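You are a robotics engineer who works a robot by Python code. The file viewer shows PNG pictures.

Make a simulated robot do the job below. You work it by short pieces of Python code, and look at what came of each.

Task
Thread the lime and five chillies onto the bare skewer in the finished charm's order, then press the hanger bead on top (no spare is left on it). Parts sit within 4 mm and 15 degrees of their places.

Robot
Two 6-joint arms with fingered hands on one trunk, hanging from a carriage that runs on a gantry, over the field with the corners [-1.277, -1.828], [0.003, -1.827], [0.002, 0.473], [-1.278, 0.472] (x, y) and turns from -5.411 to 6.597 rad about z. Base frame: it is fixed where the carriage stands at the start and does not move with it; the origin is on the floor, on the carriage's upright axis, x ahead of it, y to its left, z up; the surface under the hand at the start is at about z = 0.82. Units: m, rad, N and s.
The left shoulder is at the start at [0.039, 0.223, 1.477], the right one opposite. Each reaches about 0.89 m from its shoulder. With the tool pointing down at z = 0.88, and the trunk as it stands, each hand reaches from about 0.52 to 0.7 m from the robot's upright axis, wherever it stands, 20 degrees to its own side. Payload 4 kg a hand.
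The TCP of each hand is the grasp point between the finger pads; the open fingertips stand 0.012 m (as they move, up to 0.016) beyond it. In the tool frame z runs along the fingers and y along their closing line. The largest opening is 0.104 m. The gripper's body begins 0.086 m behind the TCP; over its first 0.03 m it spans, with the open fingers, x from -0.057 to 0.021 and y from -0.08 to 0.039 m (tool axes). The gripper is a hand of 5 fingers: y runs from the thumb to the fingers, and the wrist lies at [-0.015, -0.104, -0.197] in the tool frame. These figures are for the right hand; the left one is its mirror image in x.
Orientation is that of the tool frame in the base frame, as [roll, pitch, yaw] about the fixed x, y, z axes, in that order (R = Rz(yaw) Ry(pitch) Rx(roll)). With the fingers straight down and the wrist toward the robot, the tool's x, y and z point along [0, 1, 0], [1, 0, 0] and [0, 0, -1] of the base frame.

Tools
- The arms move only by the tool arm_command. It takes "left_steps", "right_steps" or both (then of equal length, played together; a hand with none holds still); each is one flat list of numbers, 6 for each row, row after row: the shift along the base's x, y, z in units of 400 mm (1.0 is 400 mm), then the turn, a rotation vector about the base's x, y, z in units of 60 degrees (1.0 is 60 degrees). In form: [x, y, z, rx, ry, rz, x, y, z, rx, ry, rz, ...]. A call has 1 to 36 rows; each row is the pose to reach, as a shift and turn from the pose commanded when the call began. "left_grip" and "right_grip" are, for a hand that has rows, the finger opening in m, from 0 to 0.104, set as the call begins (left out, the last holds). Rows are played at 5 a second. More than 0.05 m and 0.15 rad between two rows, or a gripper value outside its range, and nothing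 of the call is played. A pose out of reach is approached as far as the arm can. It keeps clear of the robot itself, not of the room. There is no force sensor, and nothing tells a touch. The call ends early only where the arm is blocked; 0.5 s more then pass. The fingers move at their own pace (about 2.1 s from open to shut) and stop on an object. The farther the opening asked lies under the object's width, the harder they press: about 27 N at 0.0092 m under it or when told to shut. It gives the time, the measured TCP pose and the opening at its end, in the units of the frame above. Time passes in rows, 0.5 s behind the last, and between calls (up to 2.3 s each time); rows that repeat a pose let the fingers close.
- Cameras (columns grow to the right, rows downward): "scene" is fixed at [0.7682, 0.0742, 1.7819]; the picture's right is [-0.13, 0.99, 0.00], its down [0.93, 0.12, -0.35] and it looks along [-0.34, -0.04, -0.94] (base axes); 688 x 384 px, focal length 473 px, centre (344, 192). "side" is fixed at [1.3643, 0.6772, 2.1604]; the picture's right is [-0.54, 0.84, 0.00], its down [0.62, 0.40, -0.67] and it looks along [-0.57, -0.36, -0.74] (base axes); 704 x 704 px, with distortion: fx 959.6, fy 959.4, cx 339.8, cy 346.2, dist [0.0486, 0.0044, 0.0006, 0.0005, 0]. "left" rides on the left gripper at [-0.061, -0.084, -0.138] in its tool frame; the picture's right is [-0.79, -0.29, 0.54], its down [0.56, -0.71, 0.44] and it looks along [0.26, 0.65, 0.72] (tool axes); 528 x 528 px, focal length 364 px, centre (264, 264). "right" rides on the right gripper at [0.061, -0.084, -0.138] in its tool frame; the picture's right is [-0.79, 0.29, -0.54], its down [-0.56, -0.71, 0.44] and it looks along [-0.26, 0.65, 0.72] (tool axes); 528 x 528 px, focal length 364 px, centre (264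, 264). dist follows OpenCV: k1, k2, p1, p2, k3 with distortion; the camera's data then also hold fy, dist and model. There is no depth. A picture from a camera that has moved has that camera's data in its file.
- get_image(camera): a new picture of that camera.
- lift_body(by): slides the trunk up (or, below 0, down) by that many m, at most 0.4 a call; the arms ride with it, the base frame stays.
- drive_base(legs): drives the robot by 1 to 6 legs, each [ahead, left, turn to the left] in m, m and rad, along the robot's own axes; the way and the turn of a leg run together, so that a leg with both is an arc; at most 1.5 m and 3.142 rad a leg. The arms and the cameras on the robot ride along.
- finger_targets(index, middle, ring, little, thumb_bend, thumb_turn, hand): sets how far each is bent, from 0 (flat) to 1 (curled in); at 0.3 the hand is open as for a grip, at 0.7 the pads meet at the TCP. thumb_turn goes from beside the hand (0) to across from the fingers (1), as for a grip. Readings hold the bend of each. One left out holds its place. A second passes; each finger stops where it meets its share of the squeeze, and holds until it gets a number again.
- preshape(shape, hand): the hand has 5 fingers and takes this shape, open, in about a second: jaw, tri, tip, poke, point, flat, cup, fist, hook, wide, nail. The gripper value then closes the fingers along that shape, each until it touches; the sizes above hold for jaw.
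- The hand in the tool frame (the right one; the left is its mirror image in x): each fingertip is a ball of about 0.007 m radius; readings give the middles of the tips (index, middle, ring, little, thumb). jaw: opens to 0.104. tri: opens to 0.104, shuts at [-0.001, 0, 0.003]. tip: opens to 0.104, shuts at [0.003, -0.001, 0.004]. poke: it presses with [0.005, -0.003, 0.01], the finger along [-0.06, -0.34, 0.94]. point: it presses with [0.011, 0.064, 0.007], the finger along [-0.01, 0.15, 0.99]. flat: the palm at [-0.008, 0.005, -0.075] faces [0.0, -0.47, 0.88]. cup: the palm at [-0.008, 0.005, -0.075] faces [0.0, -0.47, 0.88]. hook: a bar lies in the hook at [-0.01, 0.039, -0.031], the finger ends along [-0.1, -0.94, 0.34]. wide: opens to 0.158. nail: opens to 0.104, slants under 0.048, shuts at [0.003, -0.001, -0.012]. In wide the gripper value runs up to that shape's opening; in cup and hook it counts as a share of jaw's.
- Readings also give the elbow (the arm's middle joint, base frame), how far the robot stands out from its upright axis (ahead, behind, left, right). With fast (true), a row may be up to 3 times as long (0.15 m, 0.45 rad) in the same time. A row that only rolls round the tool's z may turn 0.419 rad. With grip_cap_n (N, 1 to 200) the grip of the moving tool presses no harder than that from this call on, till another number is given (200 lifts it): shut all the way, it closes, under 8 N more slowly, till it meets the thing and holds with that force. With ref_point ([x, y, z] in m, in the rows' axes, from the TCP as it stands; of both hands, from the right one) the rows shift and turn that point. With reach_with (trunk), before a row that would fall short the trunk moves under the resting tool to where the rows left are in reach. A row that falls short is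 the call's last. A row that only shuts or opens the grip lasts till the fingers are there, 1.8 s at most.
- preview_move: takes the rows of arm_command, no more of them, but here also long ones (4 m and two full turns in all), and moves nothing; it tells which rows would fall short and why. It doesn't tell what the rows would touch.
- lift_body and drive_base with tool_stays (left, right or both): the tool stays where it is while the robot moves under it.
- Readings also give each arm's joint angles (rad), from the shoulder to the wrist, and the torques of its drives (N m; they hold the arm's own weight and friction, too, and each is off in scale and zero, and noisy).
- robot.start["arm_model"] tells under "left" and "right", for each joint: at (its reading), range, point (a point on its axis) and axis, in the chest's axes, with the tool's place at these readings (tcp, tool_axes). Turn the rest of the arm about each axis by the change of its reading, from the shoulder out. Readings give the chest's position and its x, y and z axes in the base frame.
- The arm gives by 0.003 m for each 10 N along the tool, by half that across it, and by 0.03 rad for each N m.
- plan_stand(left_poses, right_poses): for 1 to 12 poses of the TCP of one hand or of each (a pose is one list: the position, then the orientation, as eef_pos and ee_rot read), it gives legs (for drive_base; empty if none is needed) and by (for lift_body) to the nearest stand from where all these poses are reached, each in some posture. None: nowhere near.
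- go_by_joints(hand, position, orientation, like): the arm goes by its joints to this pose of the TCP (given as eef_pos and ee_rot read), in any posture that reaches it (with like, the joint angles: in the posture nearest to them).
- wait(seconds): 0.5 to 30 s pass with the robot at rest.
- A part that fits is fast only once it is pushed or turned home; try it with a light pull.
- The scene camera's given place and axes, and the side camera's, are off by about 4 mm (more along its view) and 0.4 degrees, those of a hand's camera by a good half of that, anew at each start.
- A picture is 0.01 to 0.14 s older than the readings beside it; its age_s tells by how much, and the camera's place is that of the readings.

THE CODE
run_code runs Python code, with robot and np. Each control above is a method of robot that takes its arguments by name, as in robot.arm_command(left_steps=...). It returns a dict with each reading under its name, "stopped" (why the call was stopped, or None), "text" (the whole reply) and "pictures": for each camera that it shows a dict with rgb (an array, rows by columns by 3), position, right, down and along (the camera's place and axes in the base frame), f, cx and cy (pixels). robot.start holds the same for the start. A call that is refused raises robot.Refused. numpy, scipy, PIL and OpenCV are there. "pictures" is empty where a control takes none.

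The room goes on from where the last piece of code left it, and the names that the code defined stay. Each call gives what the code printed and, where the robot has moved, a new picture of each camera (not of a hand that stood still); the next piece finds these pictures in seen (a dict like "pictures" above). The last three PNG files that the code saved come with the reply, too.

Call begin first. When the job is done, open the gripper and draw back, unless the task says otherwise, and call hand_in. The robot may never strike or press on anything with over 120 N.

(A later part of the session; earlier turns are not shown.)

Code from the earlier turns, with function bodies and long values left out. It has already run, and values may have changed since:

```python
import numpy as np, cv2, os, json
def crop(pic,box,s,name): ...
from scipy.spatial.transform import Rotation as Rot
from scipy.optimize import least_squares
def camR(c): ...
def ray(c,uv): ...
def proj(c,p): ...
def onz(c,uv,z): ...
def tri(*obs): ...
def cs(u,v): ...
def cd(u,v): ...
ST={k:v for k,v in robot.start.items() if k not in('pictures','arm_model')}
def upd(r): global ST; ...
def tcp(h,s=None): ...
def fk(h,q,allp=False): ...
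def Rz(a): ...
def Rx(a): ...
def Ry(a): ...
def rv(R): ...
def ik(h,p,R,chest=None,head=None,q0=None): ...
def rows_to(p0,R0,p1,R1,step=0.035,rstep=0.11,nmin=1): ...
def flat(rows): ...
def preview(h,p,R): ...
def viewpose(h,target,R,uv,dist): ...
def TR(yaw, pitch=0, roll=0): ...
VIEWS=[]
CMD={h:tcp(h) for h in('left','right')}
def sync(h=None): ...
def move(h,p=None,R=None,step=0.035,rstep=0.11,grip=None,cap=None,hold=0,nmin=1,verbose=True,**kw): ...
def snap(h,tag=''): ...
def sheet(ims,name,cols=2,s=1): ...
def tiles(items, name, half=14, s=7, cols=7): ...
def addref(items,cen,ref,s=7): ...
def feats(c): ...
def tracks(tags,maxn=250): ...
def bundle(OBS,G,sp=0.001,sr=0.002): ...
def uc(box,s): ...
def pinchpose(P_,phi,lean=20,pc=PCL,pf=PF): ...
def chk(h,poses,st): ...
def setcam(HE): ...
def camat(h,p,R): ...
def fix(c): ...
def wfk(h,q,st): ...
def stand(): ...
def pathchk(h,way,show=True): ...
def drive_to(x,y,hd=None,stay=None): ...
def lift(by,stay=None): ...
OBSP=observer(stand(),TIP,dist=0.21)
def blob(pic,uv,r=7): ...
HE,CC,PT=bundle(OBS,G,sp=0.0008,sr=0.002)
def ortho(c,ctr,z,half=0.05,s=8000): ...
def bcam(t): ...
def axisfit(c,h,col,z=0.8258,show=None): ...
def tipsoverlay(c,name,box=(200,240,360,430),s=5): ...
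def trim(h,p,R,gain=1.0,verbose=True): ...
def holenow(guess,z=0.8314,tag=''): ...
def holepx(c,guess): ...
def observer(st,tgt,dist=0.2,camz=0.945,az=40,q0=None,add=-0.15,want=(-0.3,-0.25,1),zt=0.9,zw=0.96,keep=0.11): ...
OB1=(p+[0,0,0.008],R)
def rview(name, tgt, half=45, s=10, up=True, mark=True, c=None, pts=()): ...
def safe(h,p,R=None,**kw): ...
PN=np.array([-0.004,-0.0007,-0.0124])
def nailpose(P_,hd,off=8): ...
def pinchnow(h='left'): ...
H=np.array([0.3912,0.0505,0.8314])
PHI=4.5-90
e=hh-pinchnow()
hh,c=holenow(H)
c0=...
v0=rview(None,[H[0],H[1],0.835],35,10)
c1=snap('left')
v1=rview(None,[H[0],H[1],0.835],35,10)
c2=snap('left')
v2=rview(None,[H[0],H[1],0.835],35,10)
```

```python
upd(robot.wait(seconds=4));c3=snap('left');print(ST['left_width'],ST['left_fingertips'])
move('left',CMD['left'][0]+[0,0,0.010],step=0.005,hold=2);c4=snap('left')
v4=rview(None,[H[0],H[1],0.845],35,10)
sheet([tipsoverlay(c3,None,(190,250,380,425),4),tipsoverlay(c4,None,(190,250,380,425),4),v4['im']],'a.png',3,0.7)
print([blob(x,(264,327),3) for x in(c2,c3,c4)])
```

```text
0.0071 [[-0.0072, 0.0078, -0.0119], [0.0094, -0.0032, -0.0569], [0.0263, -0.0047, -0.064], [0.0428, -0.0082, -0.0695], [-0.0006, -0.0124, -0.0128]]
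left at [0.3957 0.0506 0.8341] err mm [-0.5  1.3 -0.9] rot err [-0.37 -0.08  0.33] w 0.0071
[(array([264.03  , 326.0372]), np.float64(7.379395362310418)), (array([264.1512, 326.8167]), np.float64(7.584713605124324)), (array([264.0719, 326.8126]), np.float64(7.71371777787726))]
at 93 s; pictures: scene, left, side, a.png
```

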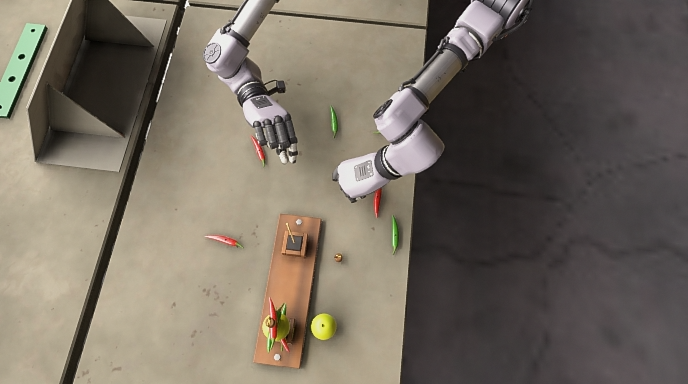

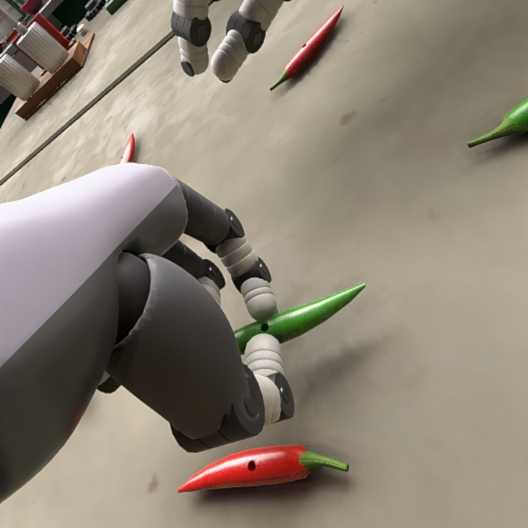

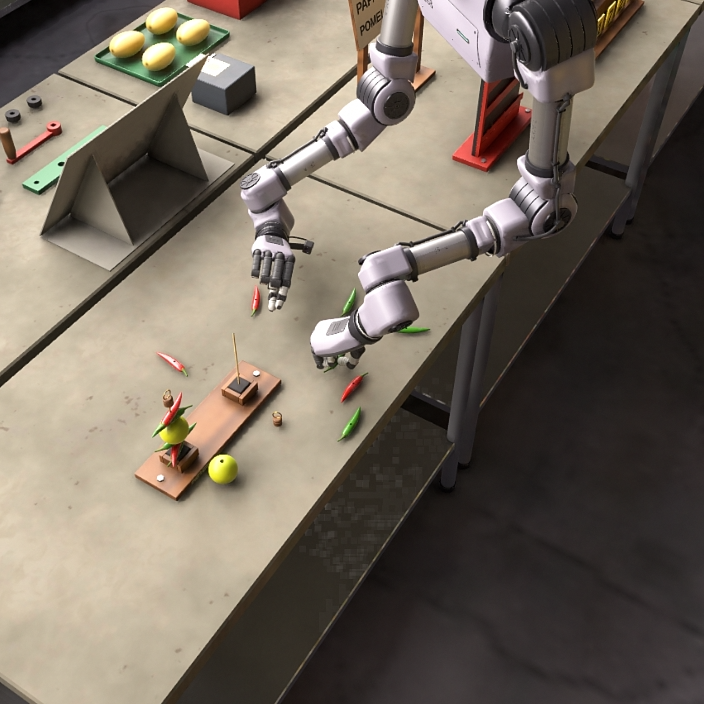

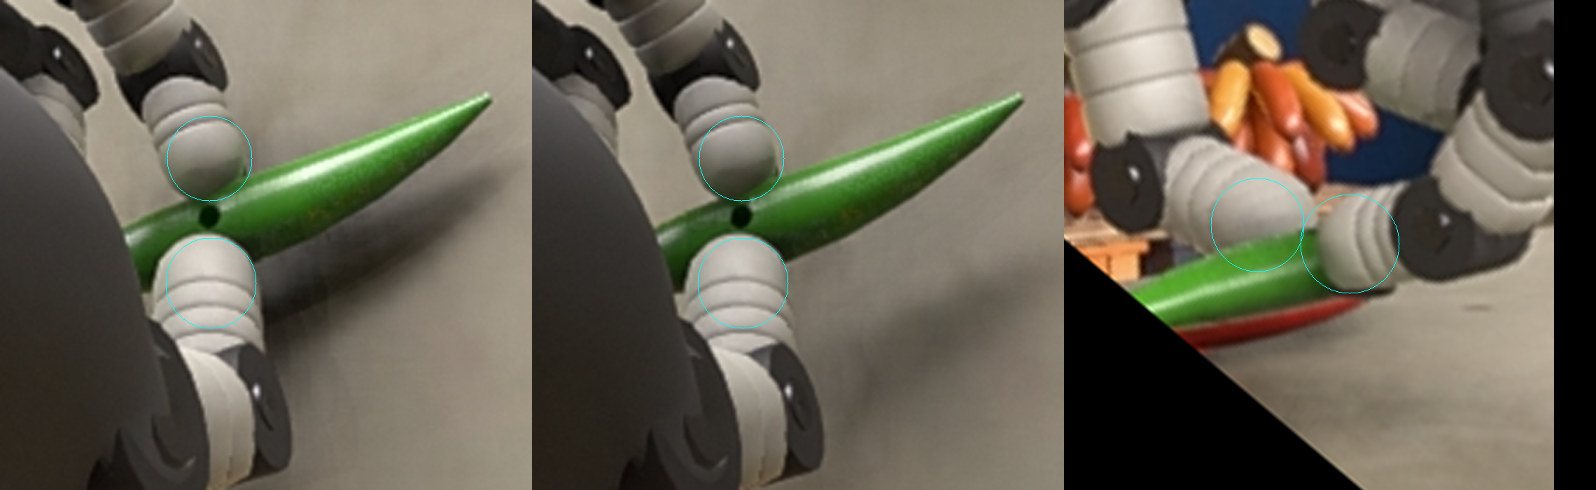

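```python
safe('right',OB1[0]+[0.05,-0.05,0.07],OBSP[1]);safe('right',*OBSP[:2])
TIP=np.array([0.5425,-0.0568,0.9885])
safe('left',CMD['left'][0]+[0,0,0.06],step=0.008)
w=nailpose([0.48,0.01,1.02],-68);pathchk('left',[w,nailpose([TIP[0],TIP[1],1.02],-68),nailpose([TIP[0],TIP[1],0.94],-68)])
safe('left',*w,step=0.02)
safe('left',*nailpose([TIP[0],TIP[1],1.025],-68),step=0.015)
cl_=snap('left');cr_=snap('right');print(blob(cl_,(264,327),3))
vc=rview('b.png',TIP+[0,0,0.015],45,10,c=cr_,pts=[TIP]);tipsoverlay(cl_,'a.png',(190,250,400,450),4);
```

```text
right at [ 0.4284 -0.145   0.9662] err mm [-0.4  0.6 -0.9] rot err [-0.15  0.35  0.34] w 0.0114
right at [ 0.5477 -0.1638  0.9897] err mm [-0.8  3.7  1.2] rot err [ 0.14 -0.02  0.3 ] w 0.0114
left at [0.3963 0.0509 0.8947] err mm [ 0.1  1.6 -0.3] rot err [-0.37 -0.08  0.28] w 0.0071
left margin 0.3 err 0.0 maxdq 0.13 q [ 0.   -0.11  0.    2.04  0.18 -1.46 -0.45] wrist [0.445 0.109 1.205] elbow [0.161 0.215 1.108]
left margin 0.26 err 0.0 maxdq 0.16 q [ 0.25 -0.14  0.    1.73  0.14 -1.39 -0.44] wrist [0.507 0.043 1.205] elbow [0.223 0.16  1.127]
left margin 0.28 err 0.0 maxdq 0.12 q [ 0.21 -0.11  0.    1.52  0.17 -1.15 -0.48] wrist [0.507 0.043 1.125] elbow [0.218 0.173 1.122]
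left at [0.4816 0.0134 1.0057] err mm [-2.2  2.  -1.9] rot err [-0.39  0.04 -0.15] w 0.0071
left at [ 0.5462 -0.0539  1.0119] err mm [-0.1  1.5 -0.7] rot err [-0.39  0.04 -0.15] w 0.0071
(array([264.2609, 326.8347]), np.float64(7.379395362310418))
at 102 s; pictures: scene, right, left, side, b.png, a.png
```

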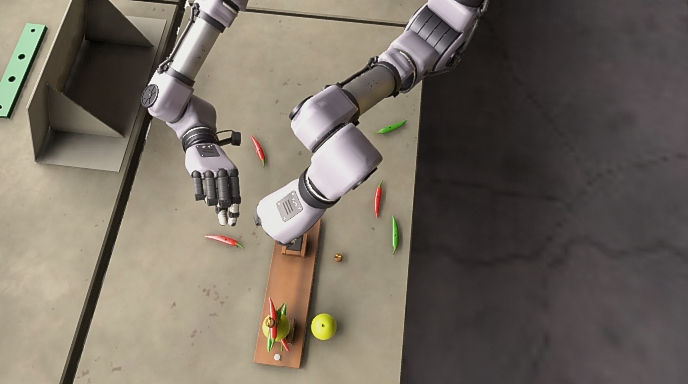

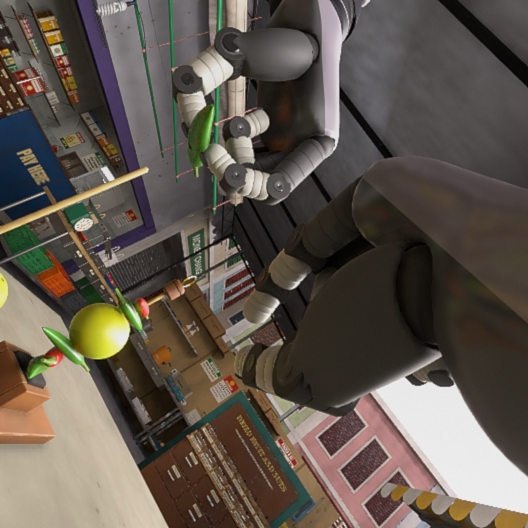

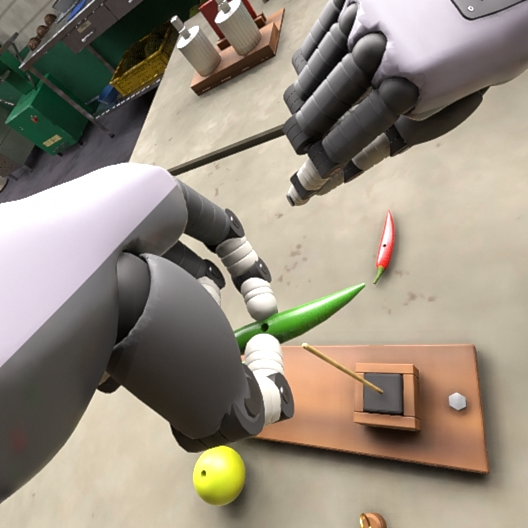

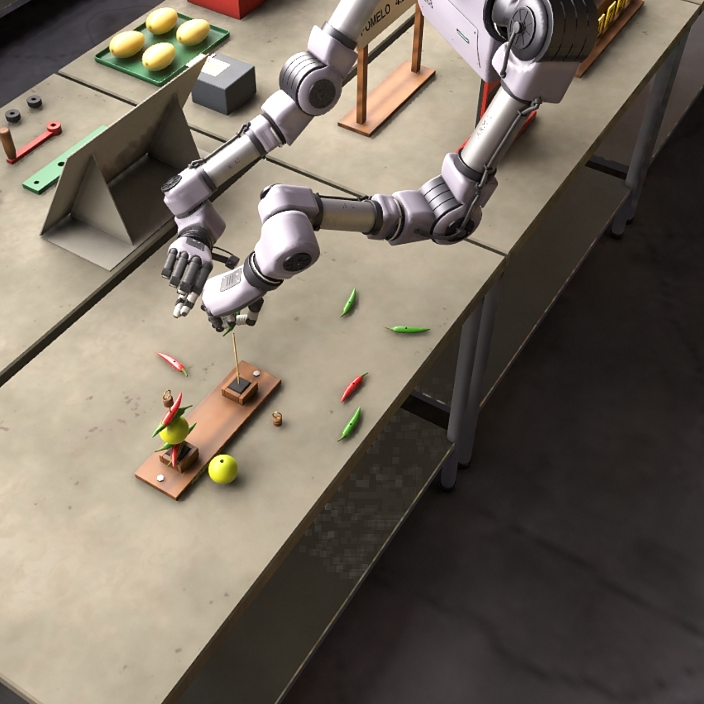

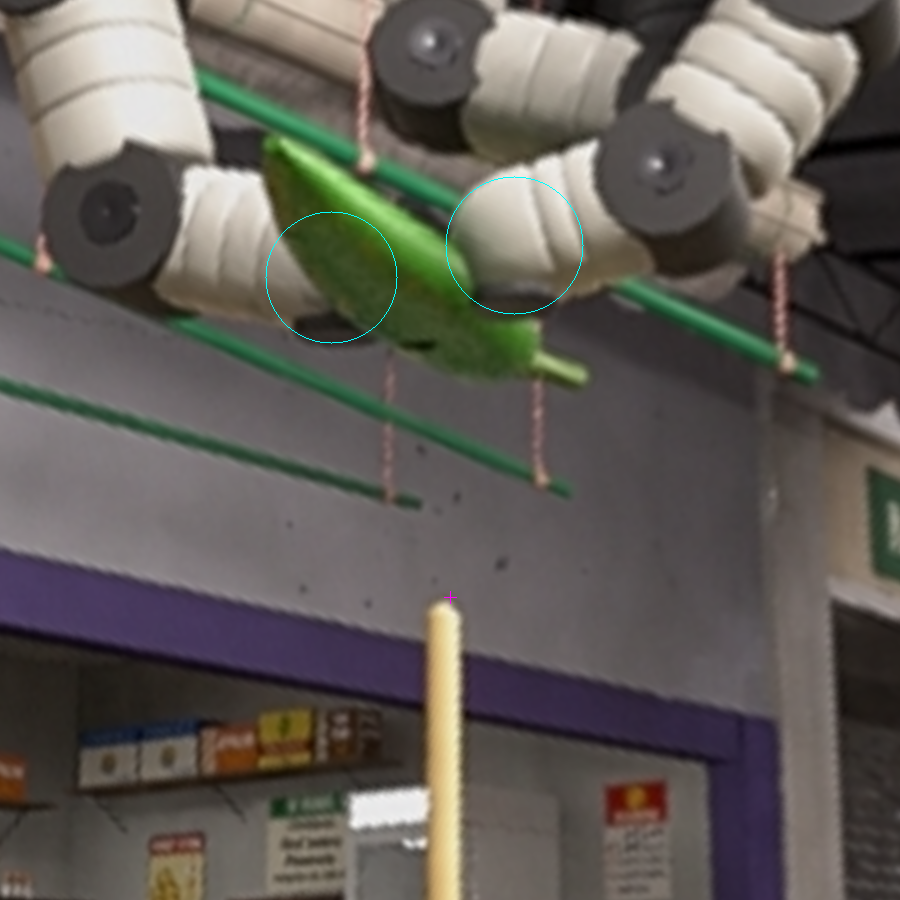

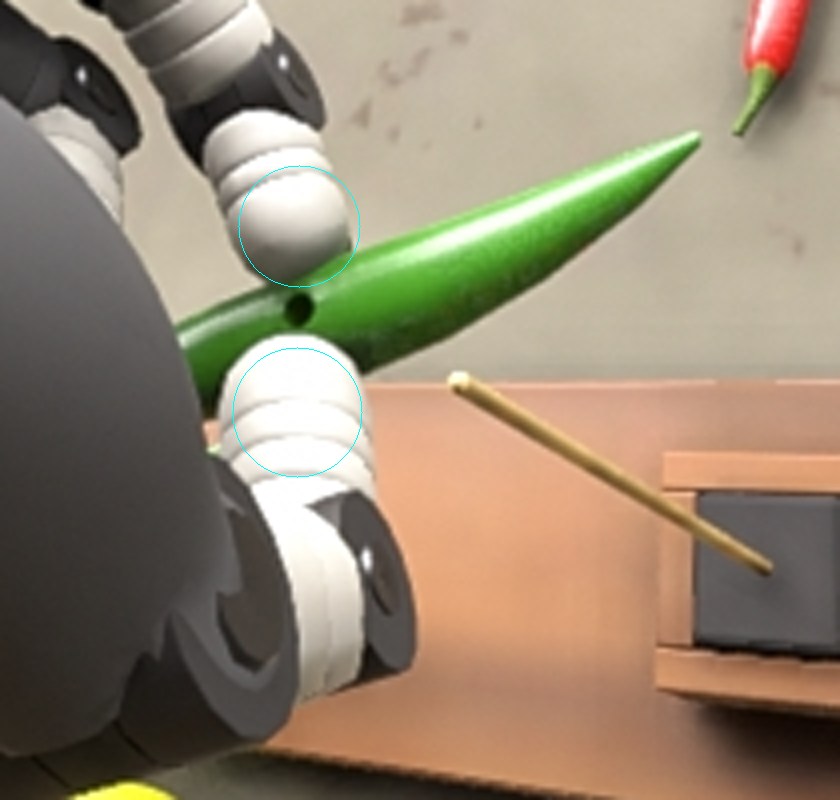

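```python
TIPC=np.array([0.5425,-0.0568,0.9867])   # centre of the rounded tip
def anchor(c,uv,X=TIPC):
    o,d=ray(c,uv);v=X-o;sh=v-d*(v@d);c=dict(c);c['position']=o+sh;return c,sh
def cmodel(h,t,s,hd,half=0.0054):
    C=Rz(np.radians(hd)).T;o=np.array([h[0],h[1],0.826])
    return dict(tip=C@(t-o),stem=C@(s-o),top=np.array([0,0,half]),bot=np.array([0,0,-half]))
MG=cmodel(PT['g3h'],PT['g3t'],PT['g3s'],16);print(MG)
def fitpose(M,obs,p0,hd0,sr=0.25):
    def f(x):
        R=Rot.from_rotvec(x[3:]).as_matrix()@Rz(np.radians(hd0));r=[]
        for n,c,uv in obs:
            X=x[:3]+R@M[n];o,d=ray(c,uv);v=X-o;r+=list((v-d*(v@d))/(0.0003 if n in('top','bot') else 0.0006))
        return np.r_[r,x[3:5]/sr]
    s=least_squares(f,np.r_[p0,0,0,0]);x=s.x;R=Rot.from_rotvec(x[3:]).as_matrix()@Rz(np.radians(hd0))
    ch=R@(M['stem']-M['tip'])
    print('fit cost',round(s.cost,2),'centre',x[:3],'axis',R[:,2],'chord heading',np.degrees(np.arctan2(ch[1],ch[0])).round(1),'bottom-tip',((x[:3]+R@M['bot']-TIP)*1e3).round(1),'top-tip',((x[:3]+R@M['top']-TIP)*1e3).round(1))
    return x[:3],R
cA=uc((190,250),4)
L,sL=anchor(fix(cl_),cA(458,381));Rr,sR=anchor(vc,(445,618));print(sL*1e3,sR*1e3)
pc,Rc=fitpose(MG,[('tip',L,cA(699,136)),('top',L,(264.26,326.83)),('tip',Rr,(272,141)),('stem',Rr,(586,378)),('bot',Rr,(414,346))],pinchnow(),20)
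p,R=tcp('left');print('in tool',R.T@(pc-p-sL),R.T@Rc)
```

```text
{'tip': array([-0.0461, -0.0065,  0.    ]), 'stem': array([ 0.0398, -0.0037,  0.0002]), 'top': array([0.    , 0.    , 0.0054]), 'bot': array([ 0.    ,  0.    , -0.0054])}
[0.5425 0.0722 0.2762] [ 0.2723 -0.4098  0.2609]
fit cost 2.15 centre [ 0.5418 -0.0535  1.0206] axis [-0.0417 -0.0366  0.9985] chord heading 18.6 bottom-tip [-0.4  3.5 26.8] top-tip [-0.9  3.1 37.5]
in tool [-0.0041 -0.0027 -0.0085] [[ 0.9726  0.2251 -0.0584]
 [ 0.2264 -0.9739  0.0166]
 [-0.0531 -0.0293 -0.9982]]
at 102 s; pictures: none, as the robot has not moved
```

```python
def shift(d,w=None,about=None,**kw):
    p,R=CMD['left'];p=p.copy()
    if w is not None:
        W=Rot.from_rotvec(w).as_matrix();a=np.array(about)-tcp('left')[0];p=p+a-W@a;R=W@R
    return move('left',p+np.array(d),R,**kw)
B=pc+Rc@MG['bot']
shift(TIP+[0,0,0.006]-B,w=np.r_[np.cross(Rc[:,2],[0,0,1])[:2],np.radians(2.4)],about=B,step=0.008,hold=1)
def look(tz=0.008,half=25,s=16):
    cl_=snap('left');cr_=snap('right');vc=rview(None,TIP+[0,0,tz],half,s,c=cr_,mark=False)
    sheet([vc['im'],tipsoverlay(cl_,None,(215,270,375,430),5)],'a.png');return cl_,vc
cl_,vc=look();print(blob(cl_,(264,327),3))
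```

```text
left at [ 0.5462 -0.0572  0.991 ] err mm [-0.4  1.7 -0.7] rot err [-0.12  0.09  0.1 ] w 0.0071
(array([264.3201, 326.835 ]), np.float64(7.336186574402284))
at 103 s; pictures: scene, left, side, a.png
```

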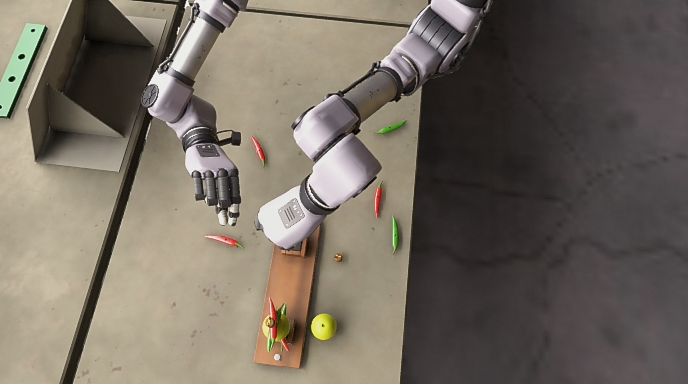

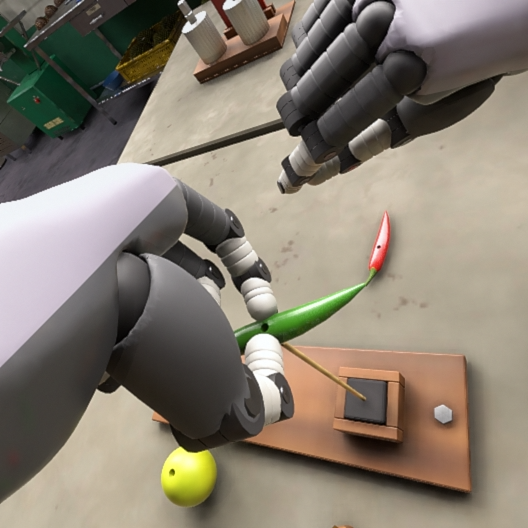

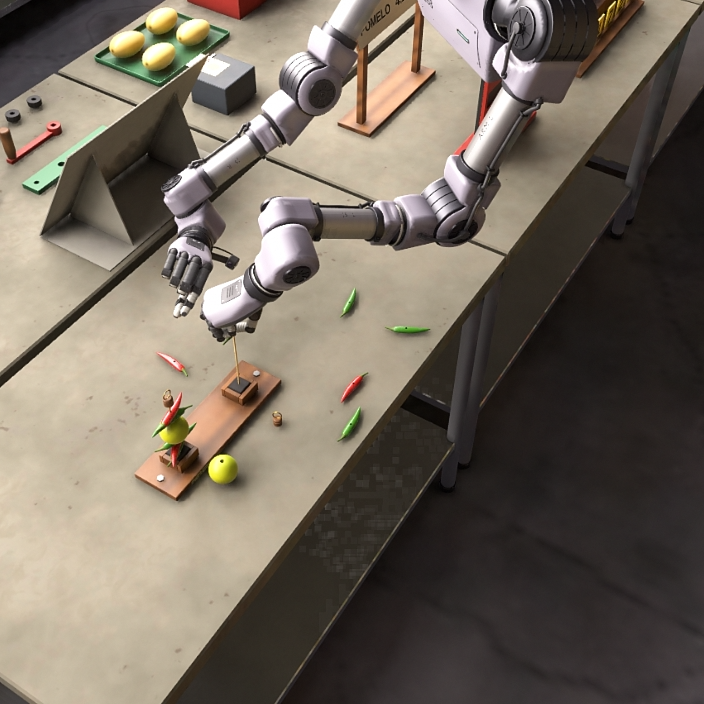

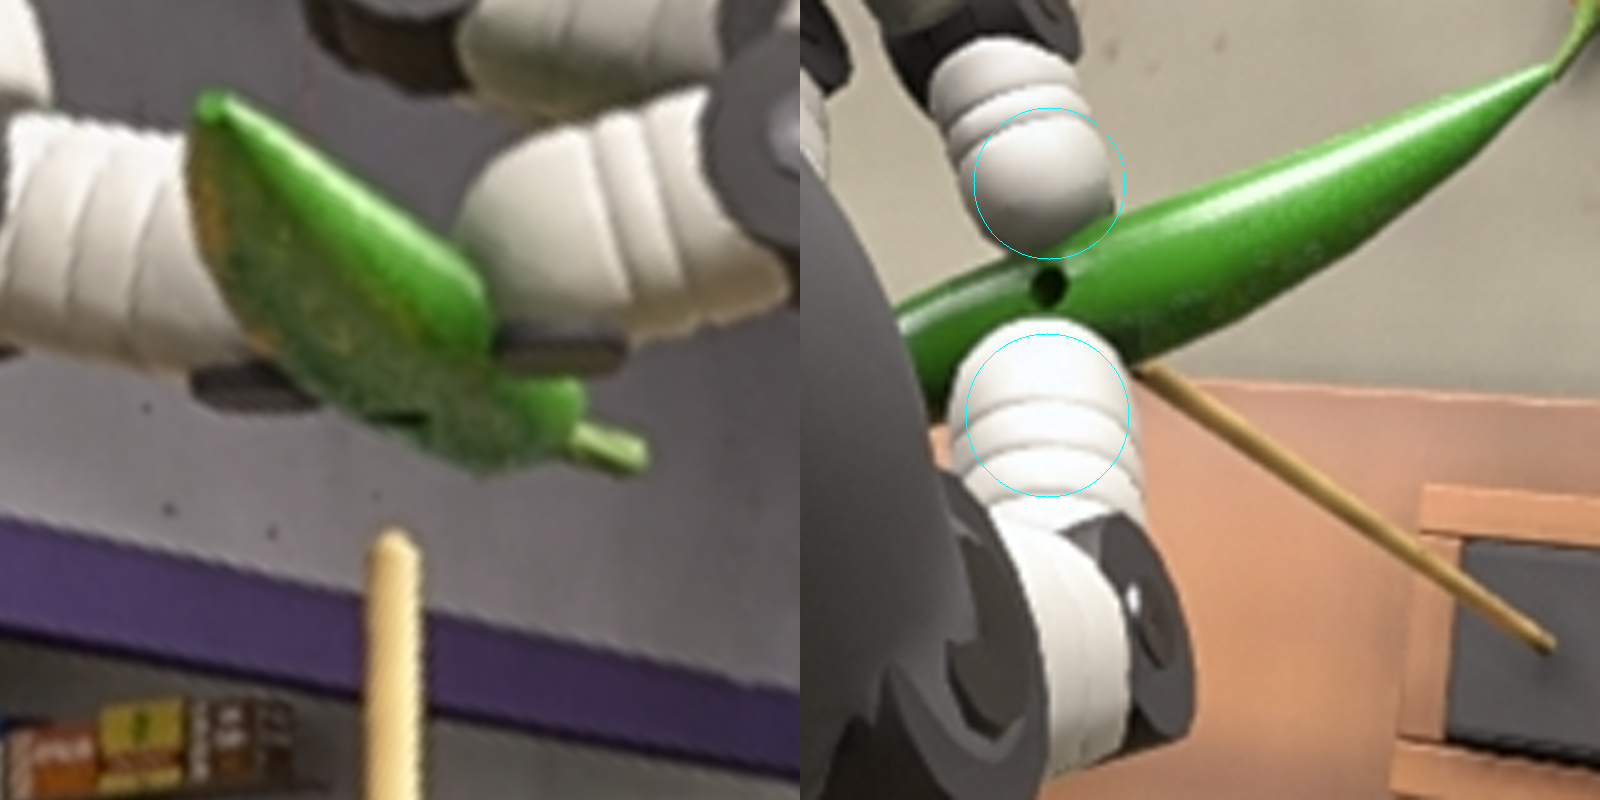

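```python
def dual(cl_,cr_,z=None,half=25,s=16,name='a.png'):
    z=TIP[2]+0.006 if z is None else z;T=[TIP[0],TIP[1],z]
    a=rview(None,T,half,s,c=cr_,mark=False);b=rview(None,np.array(T)-[0,0,0.012],half,s,c=cl_,mark=False)
    ims=[]
    for v in(a,b):
        im=v['im'].copy();n=im.shape[0]
        for y in range(0,n,16): im[y:y+5,n//2]=(255,0,255)
        ims.append(im)
    sheet(ims,name);return b,a
cr_=VIEWS[-1];vl,vr=dual(cl_,cr_)
print(proj(vl,onz(fix(cl_),(264.32,326.83),1.0)))
```

```text
[406.9027 194.3752]
at 103 s; pictures: a.png
```

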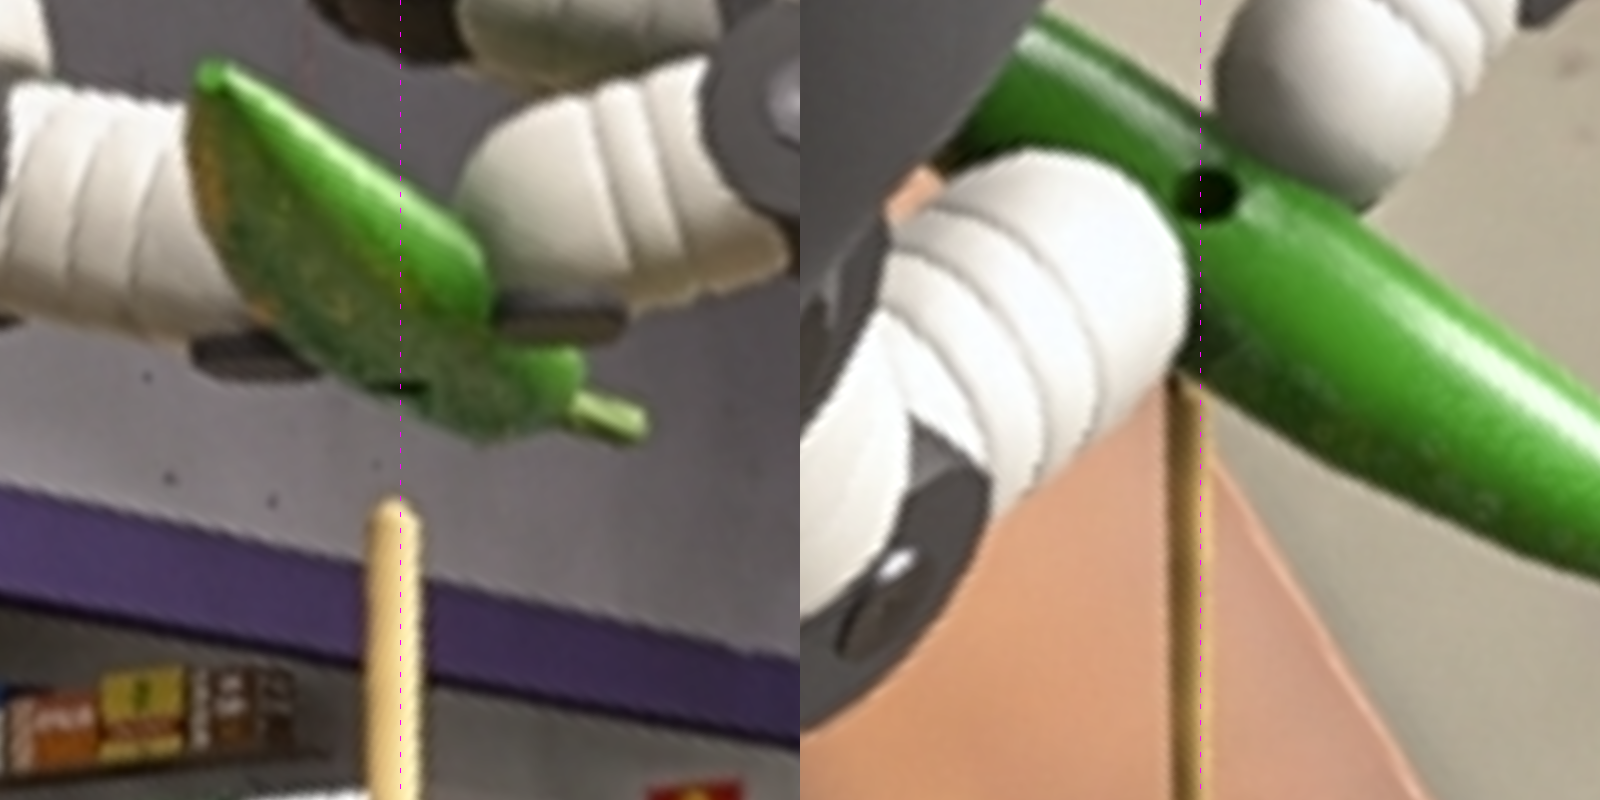

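```python
def corr(vl,vr,eL,eR,s=16):
    A=np.array([vl['right'][:2],vr['right'][:2]]);d=np.linalg.solve(A,-np.array([eL,eR])/s*1e-3);return np.r_[d,0]
d=corr(vl,vr,11,0);print(d*1e3)
shift(d+[0,0,-0.005],step=0.003,hold=1)
def look(z=None,name='a.png',**kw):
    cl_=snap('left');cr_=snap('right');vl,vr=dual(cl_,cr_,z,name=name,**kw);print('torq',ST['left_joint torques'],'w',ST['left_width'],'pinch',pinchnow());return vl,vr
vl,vr=look()
```

```text
[0.576  0.4755 0.    ]
left at [ 0.5474 -0.056   0.986 ] err mm [ 0.2  2.4 -0.7] rot err [-0.18  0.19  0.16] w 0.0071
torq [12.18, -0.37, -0.24, 7.3, -0.28, 0.37, 0.13] w 0.0071 pinch [ 0.5442 -0.0571  0.9986]
at 103 s; pictures: scene, left, side, a.png
```

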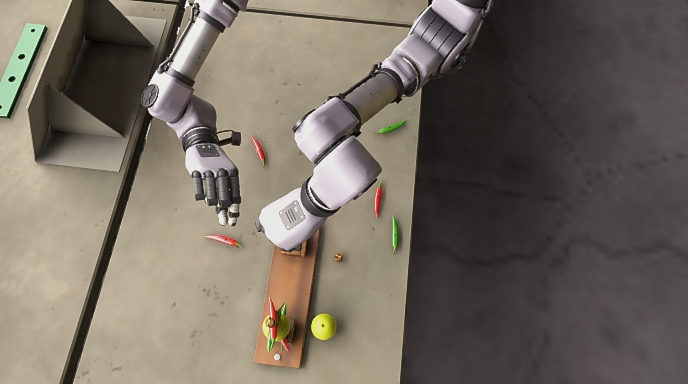

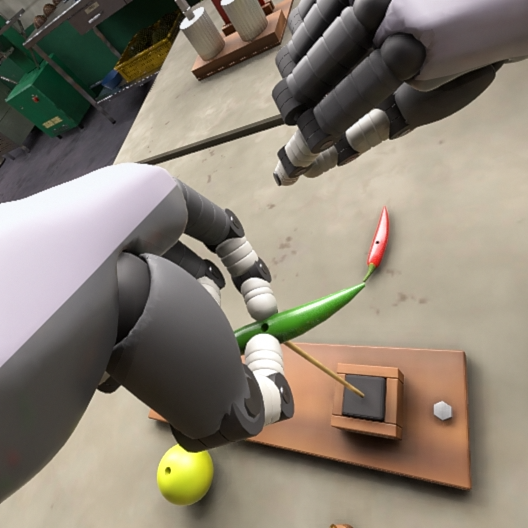

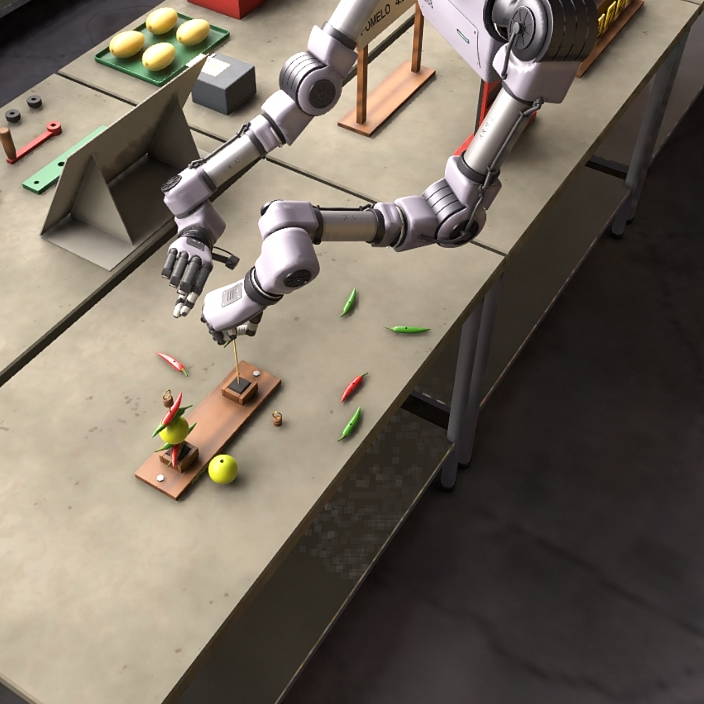

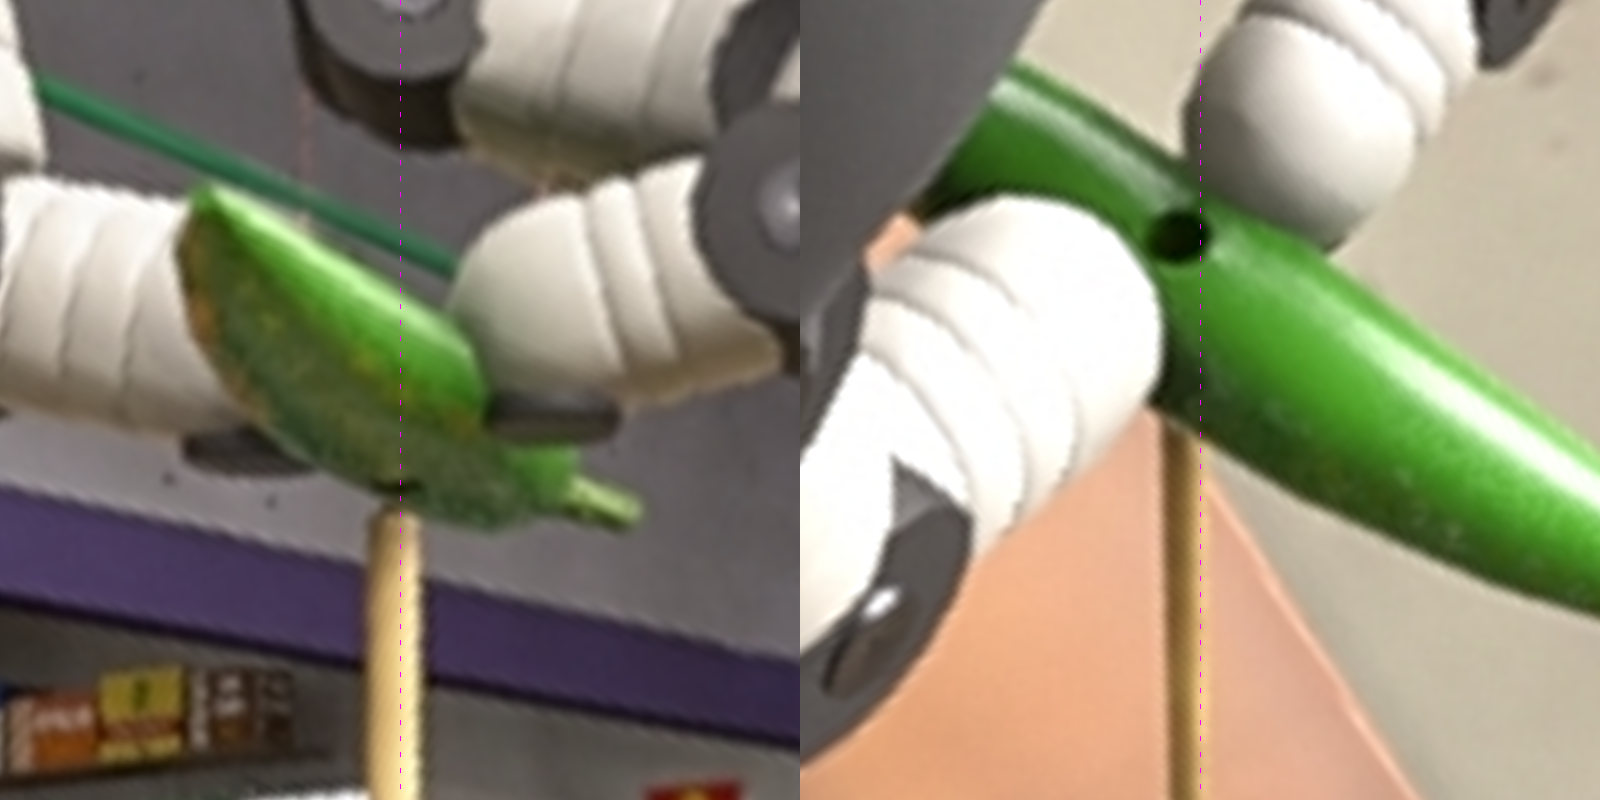

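```python
d=corr(vl,vr,-3,-5);print(d*1e3)
shift(d+[0,0,-0.004],step=0.002,hold=1);vl,vr=look();print(blob(VIEWS[-2],(264,327),3))
```

```text
[ 0.1402 -0.2894  0.    ]
left at [ 0.5476 -0.0583  0.9826] err mm [ 0.3  0.4 -0.1] rot err [-0.24  0.08 -0.  ] w 0.0071
torq [11.42, -0.64, -0.4, 7.15, -0.4, 0.51, 0.04] w 0.0071 pinch [ 0.5444 -0.0593  0.9952]
(array([264.3169, 326.8758]), np.float64(7.354529362315221))
at 104 s; pictures: scene, left, side, a.png
```

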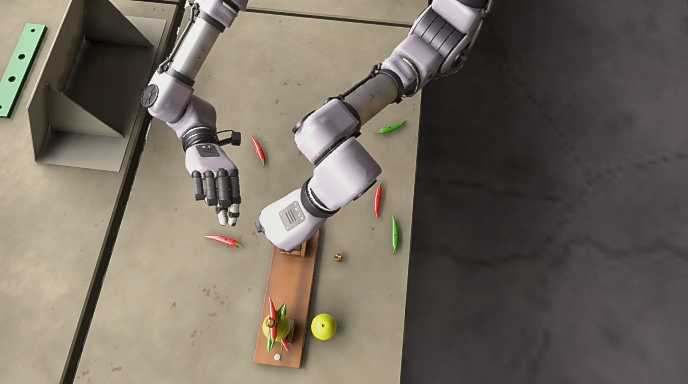

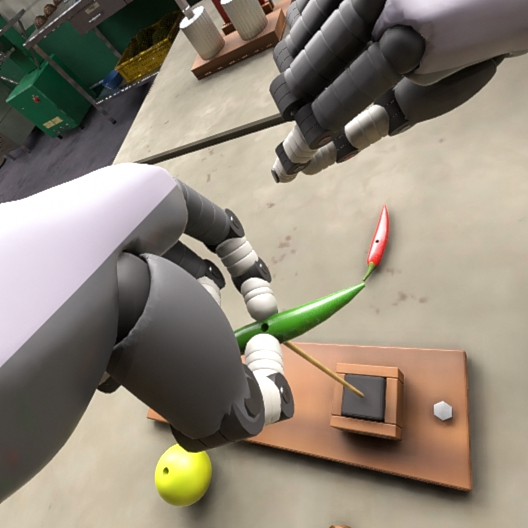

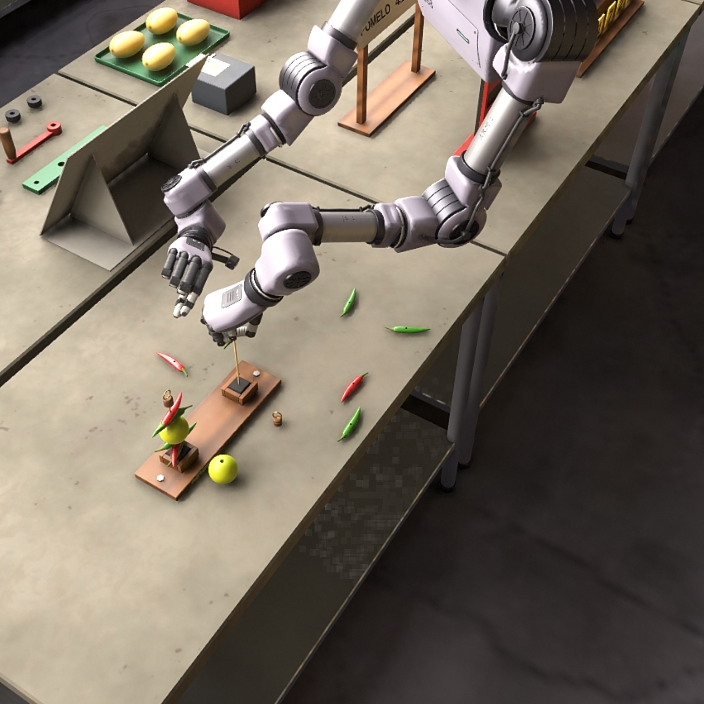

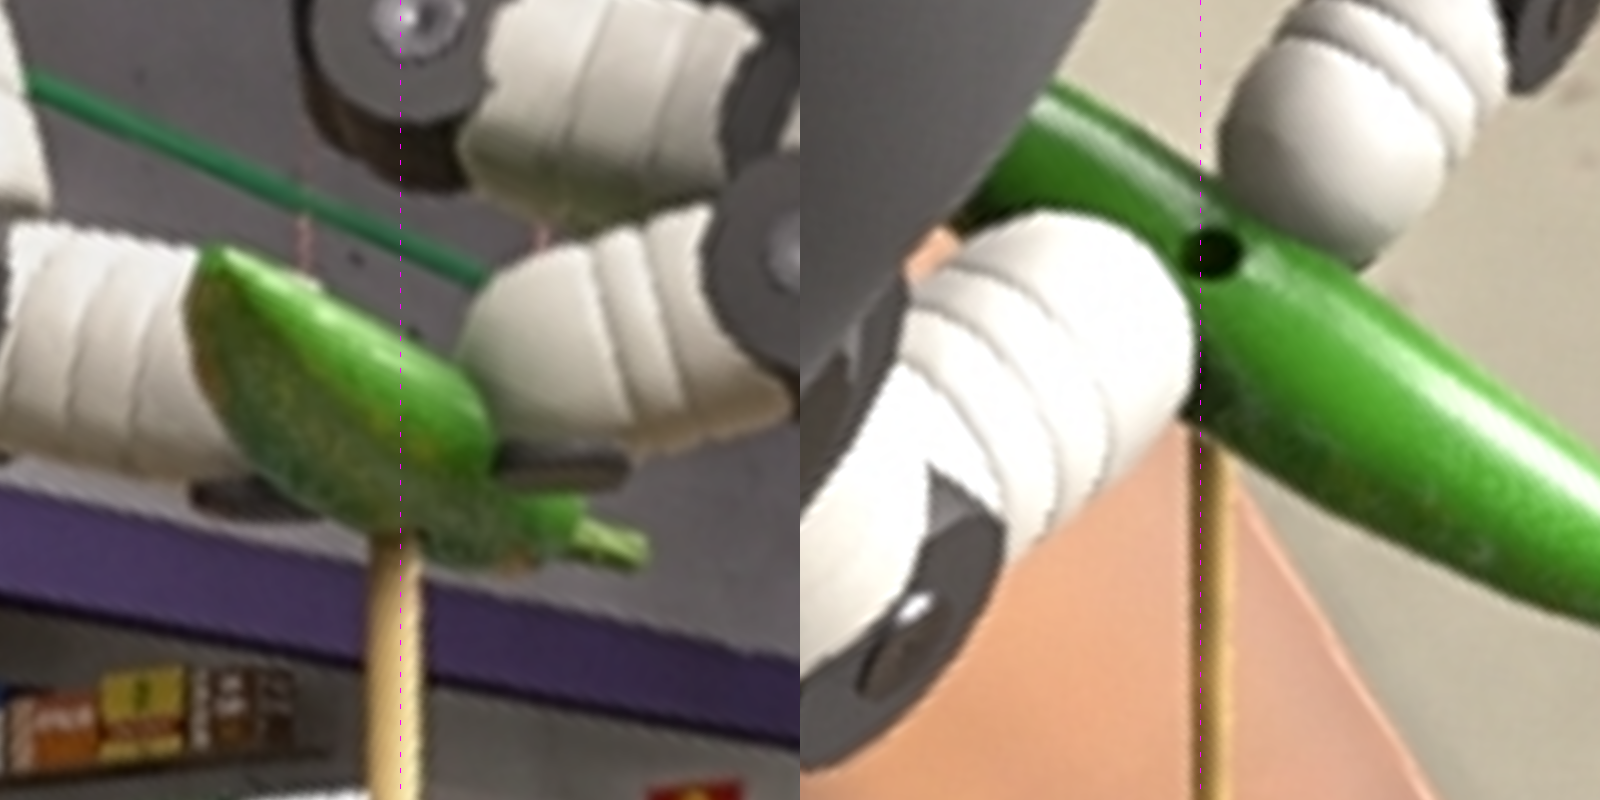

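```python
shift([0,0,-0.006],step=0.002,hold=1);vl,vr=look(name='a.png');b=blob(VIEWS[-2],(264,327),3);print(b)
if b is None or np.linalg.norm(b[0]-[264.3,326.85])<1.5:
    shift([0,0,-0.008],step=0.002,hold=1);vl,vr=look(z=0.985,name='b.png')
```

```text
left at [ 0.5456 -0.0584  0.9755] err mm [-1.7  0.3 -1.2] rot err [-0.24  0.08 -0.  ] w 0.0071
torq [11.59, -1.66, 0.03, 7.13, -0.46, 0.43, 0.02] w 0.0071 pinch [ 0.5424 -0.0594  0.9881]
(array([264.0897, 325.8329]), np.float64(6.086477446466234))
left at [ 0.5475 -0.0572  0.9683] err mm [ 0.2  1.5 -0.4] rot err [-0.24  0.08 -0.  ] w 0.0071
torq [11.69, -0.6, -0.23, 7.78, -0.4, 0.48, 0.04] w 0.0071 pinch [ 0.5443 -0.0582  0.9809]
at 107 s; pictures: scene, left, side, a.png, b.png
```

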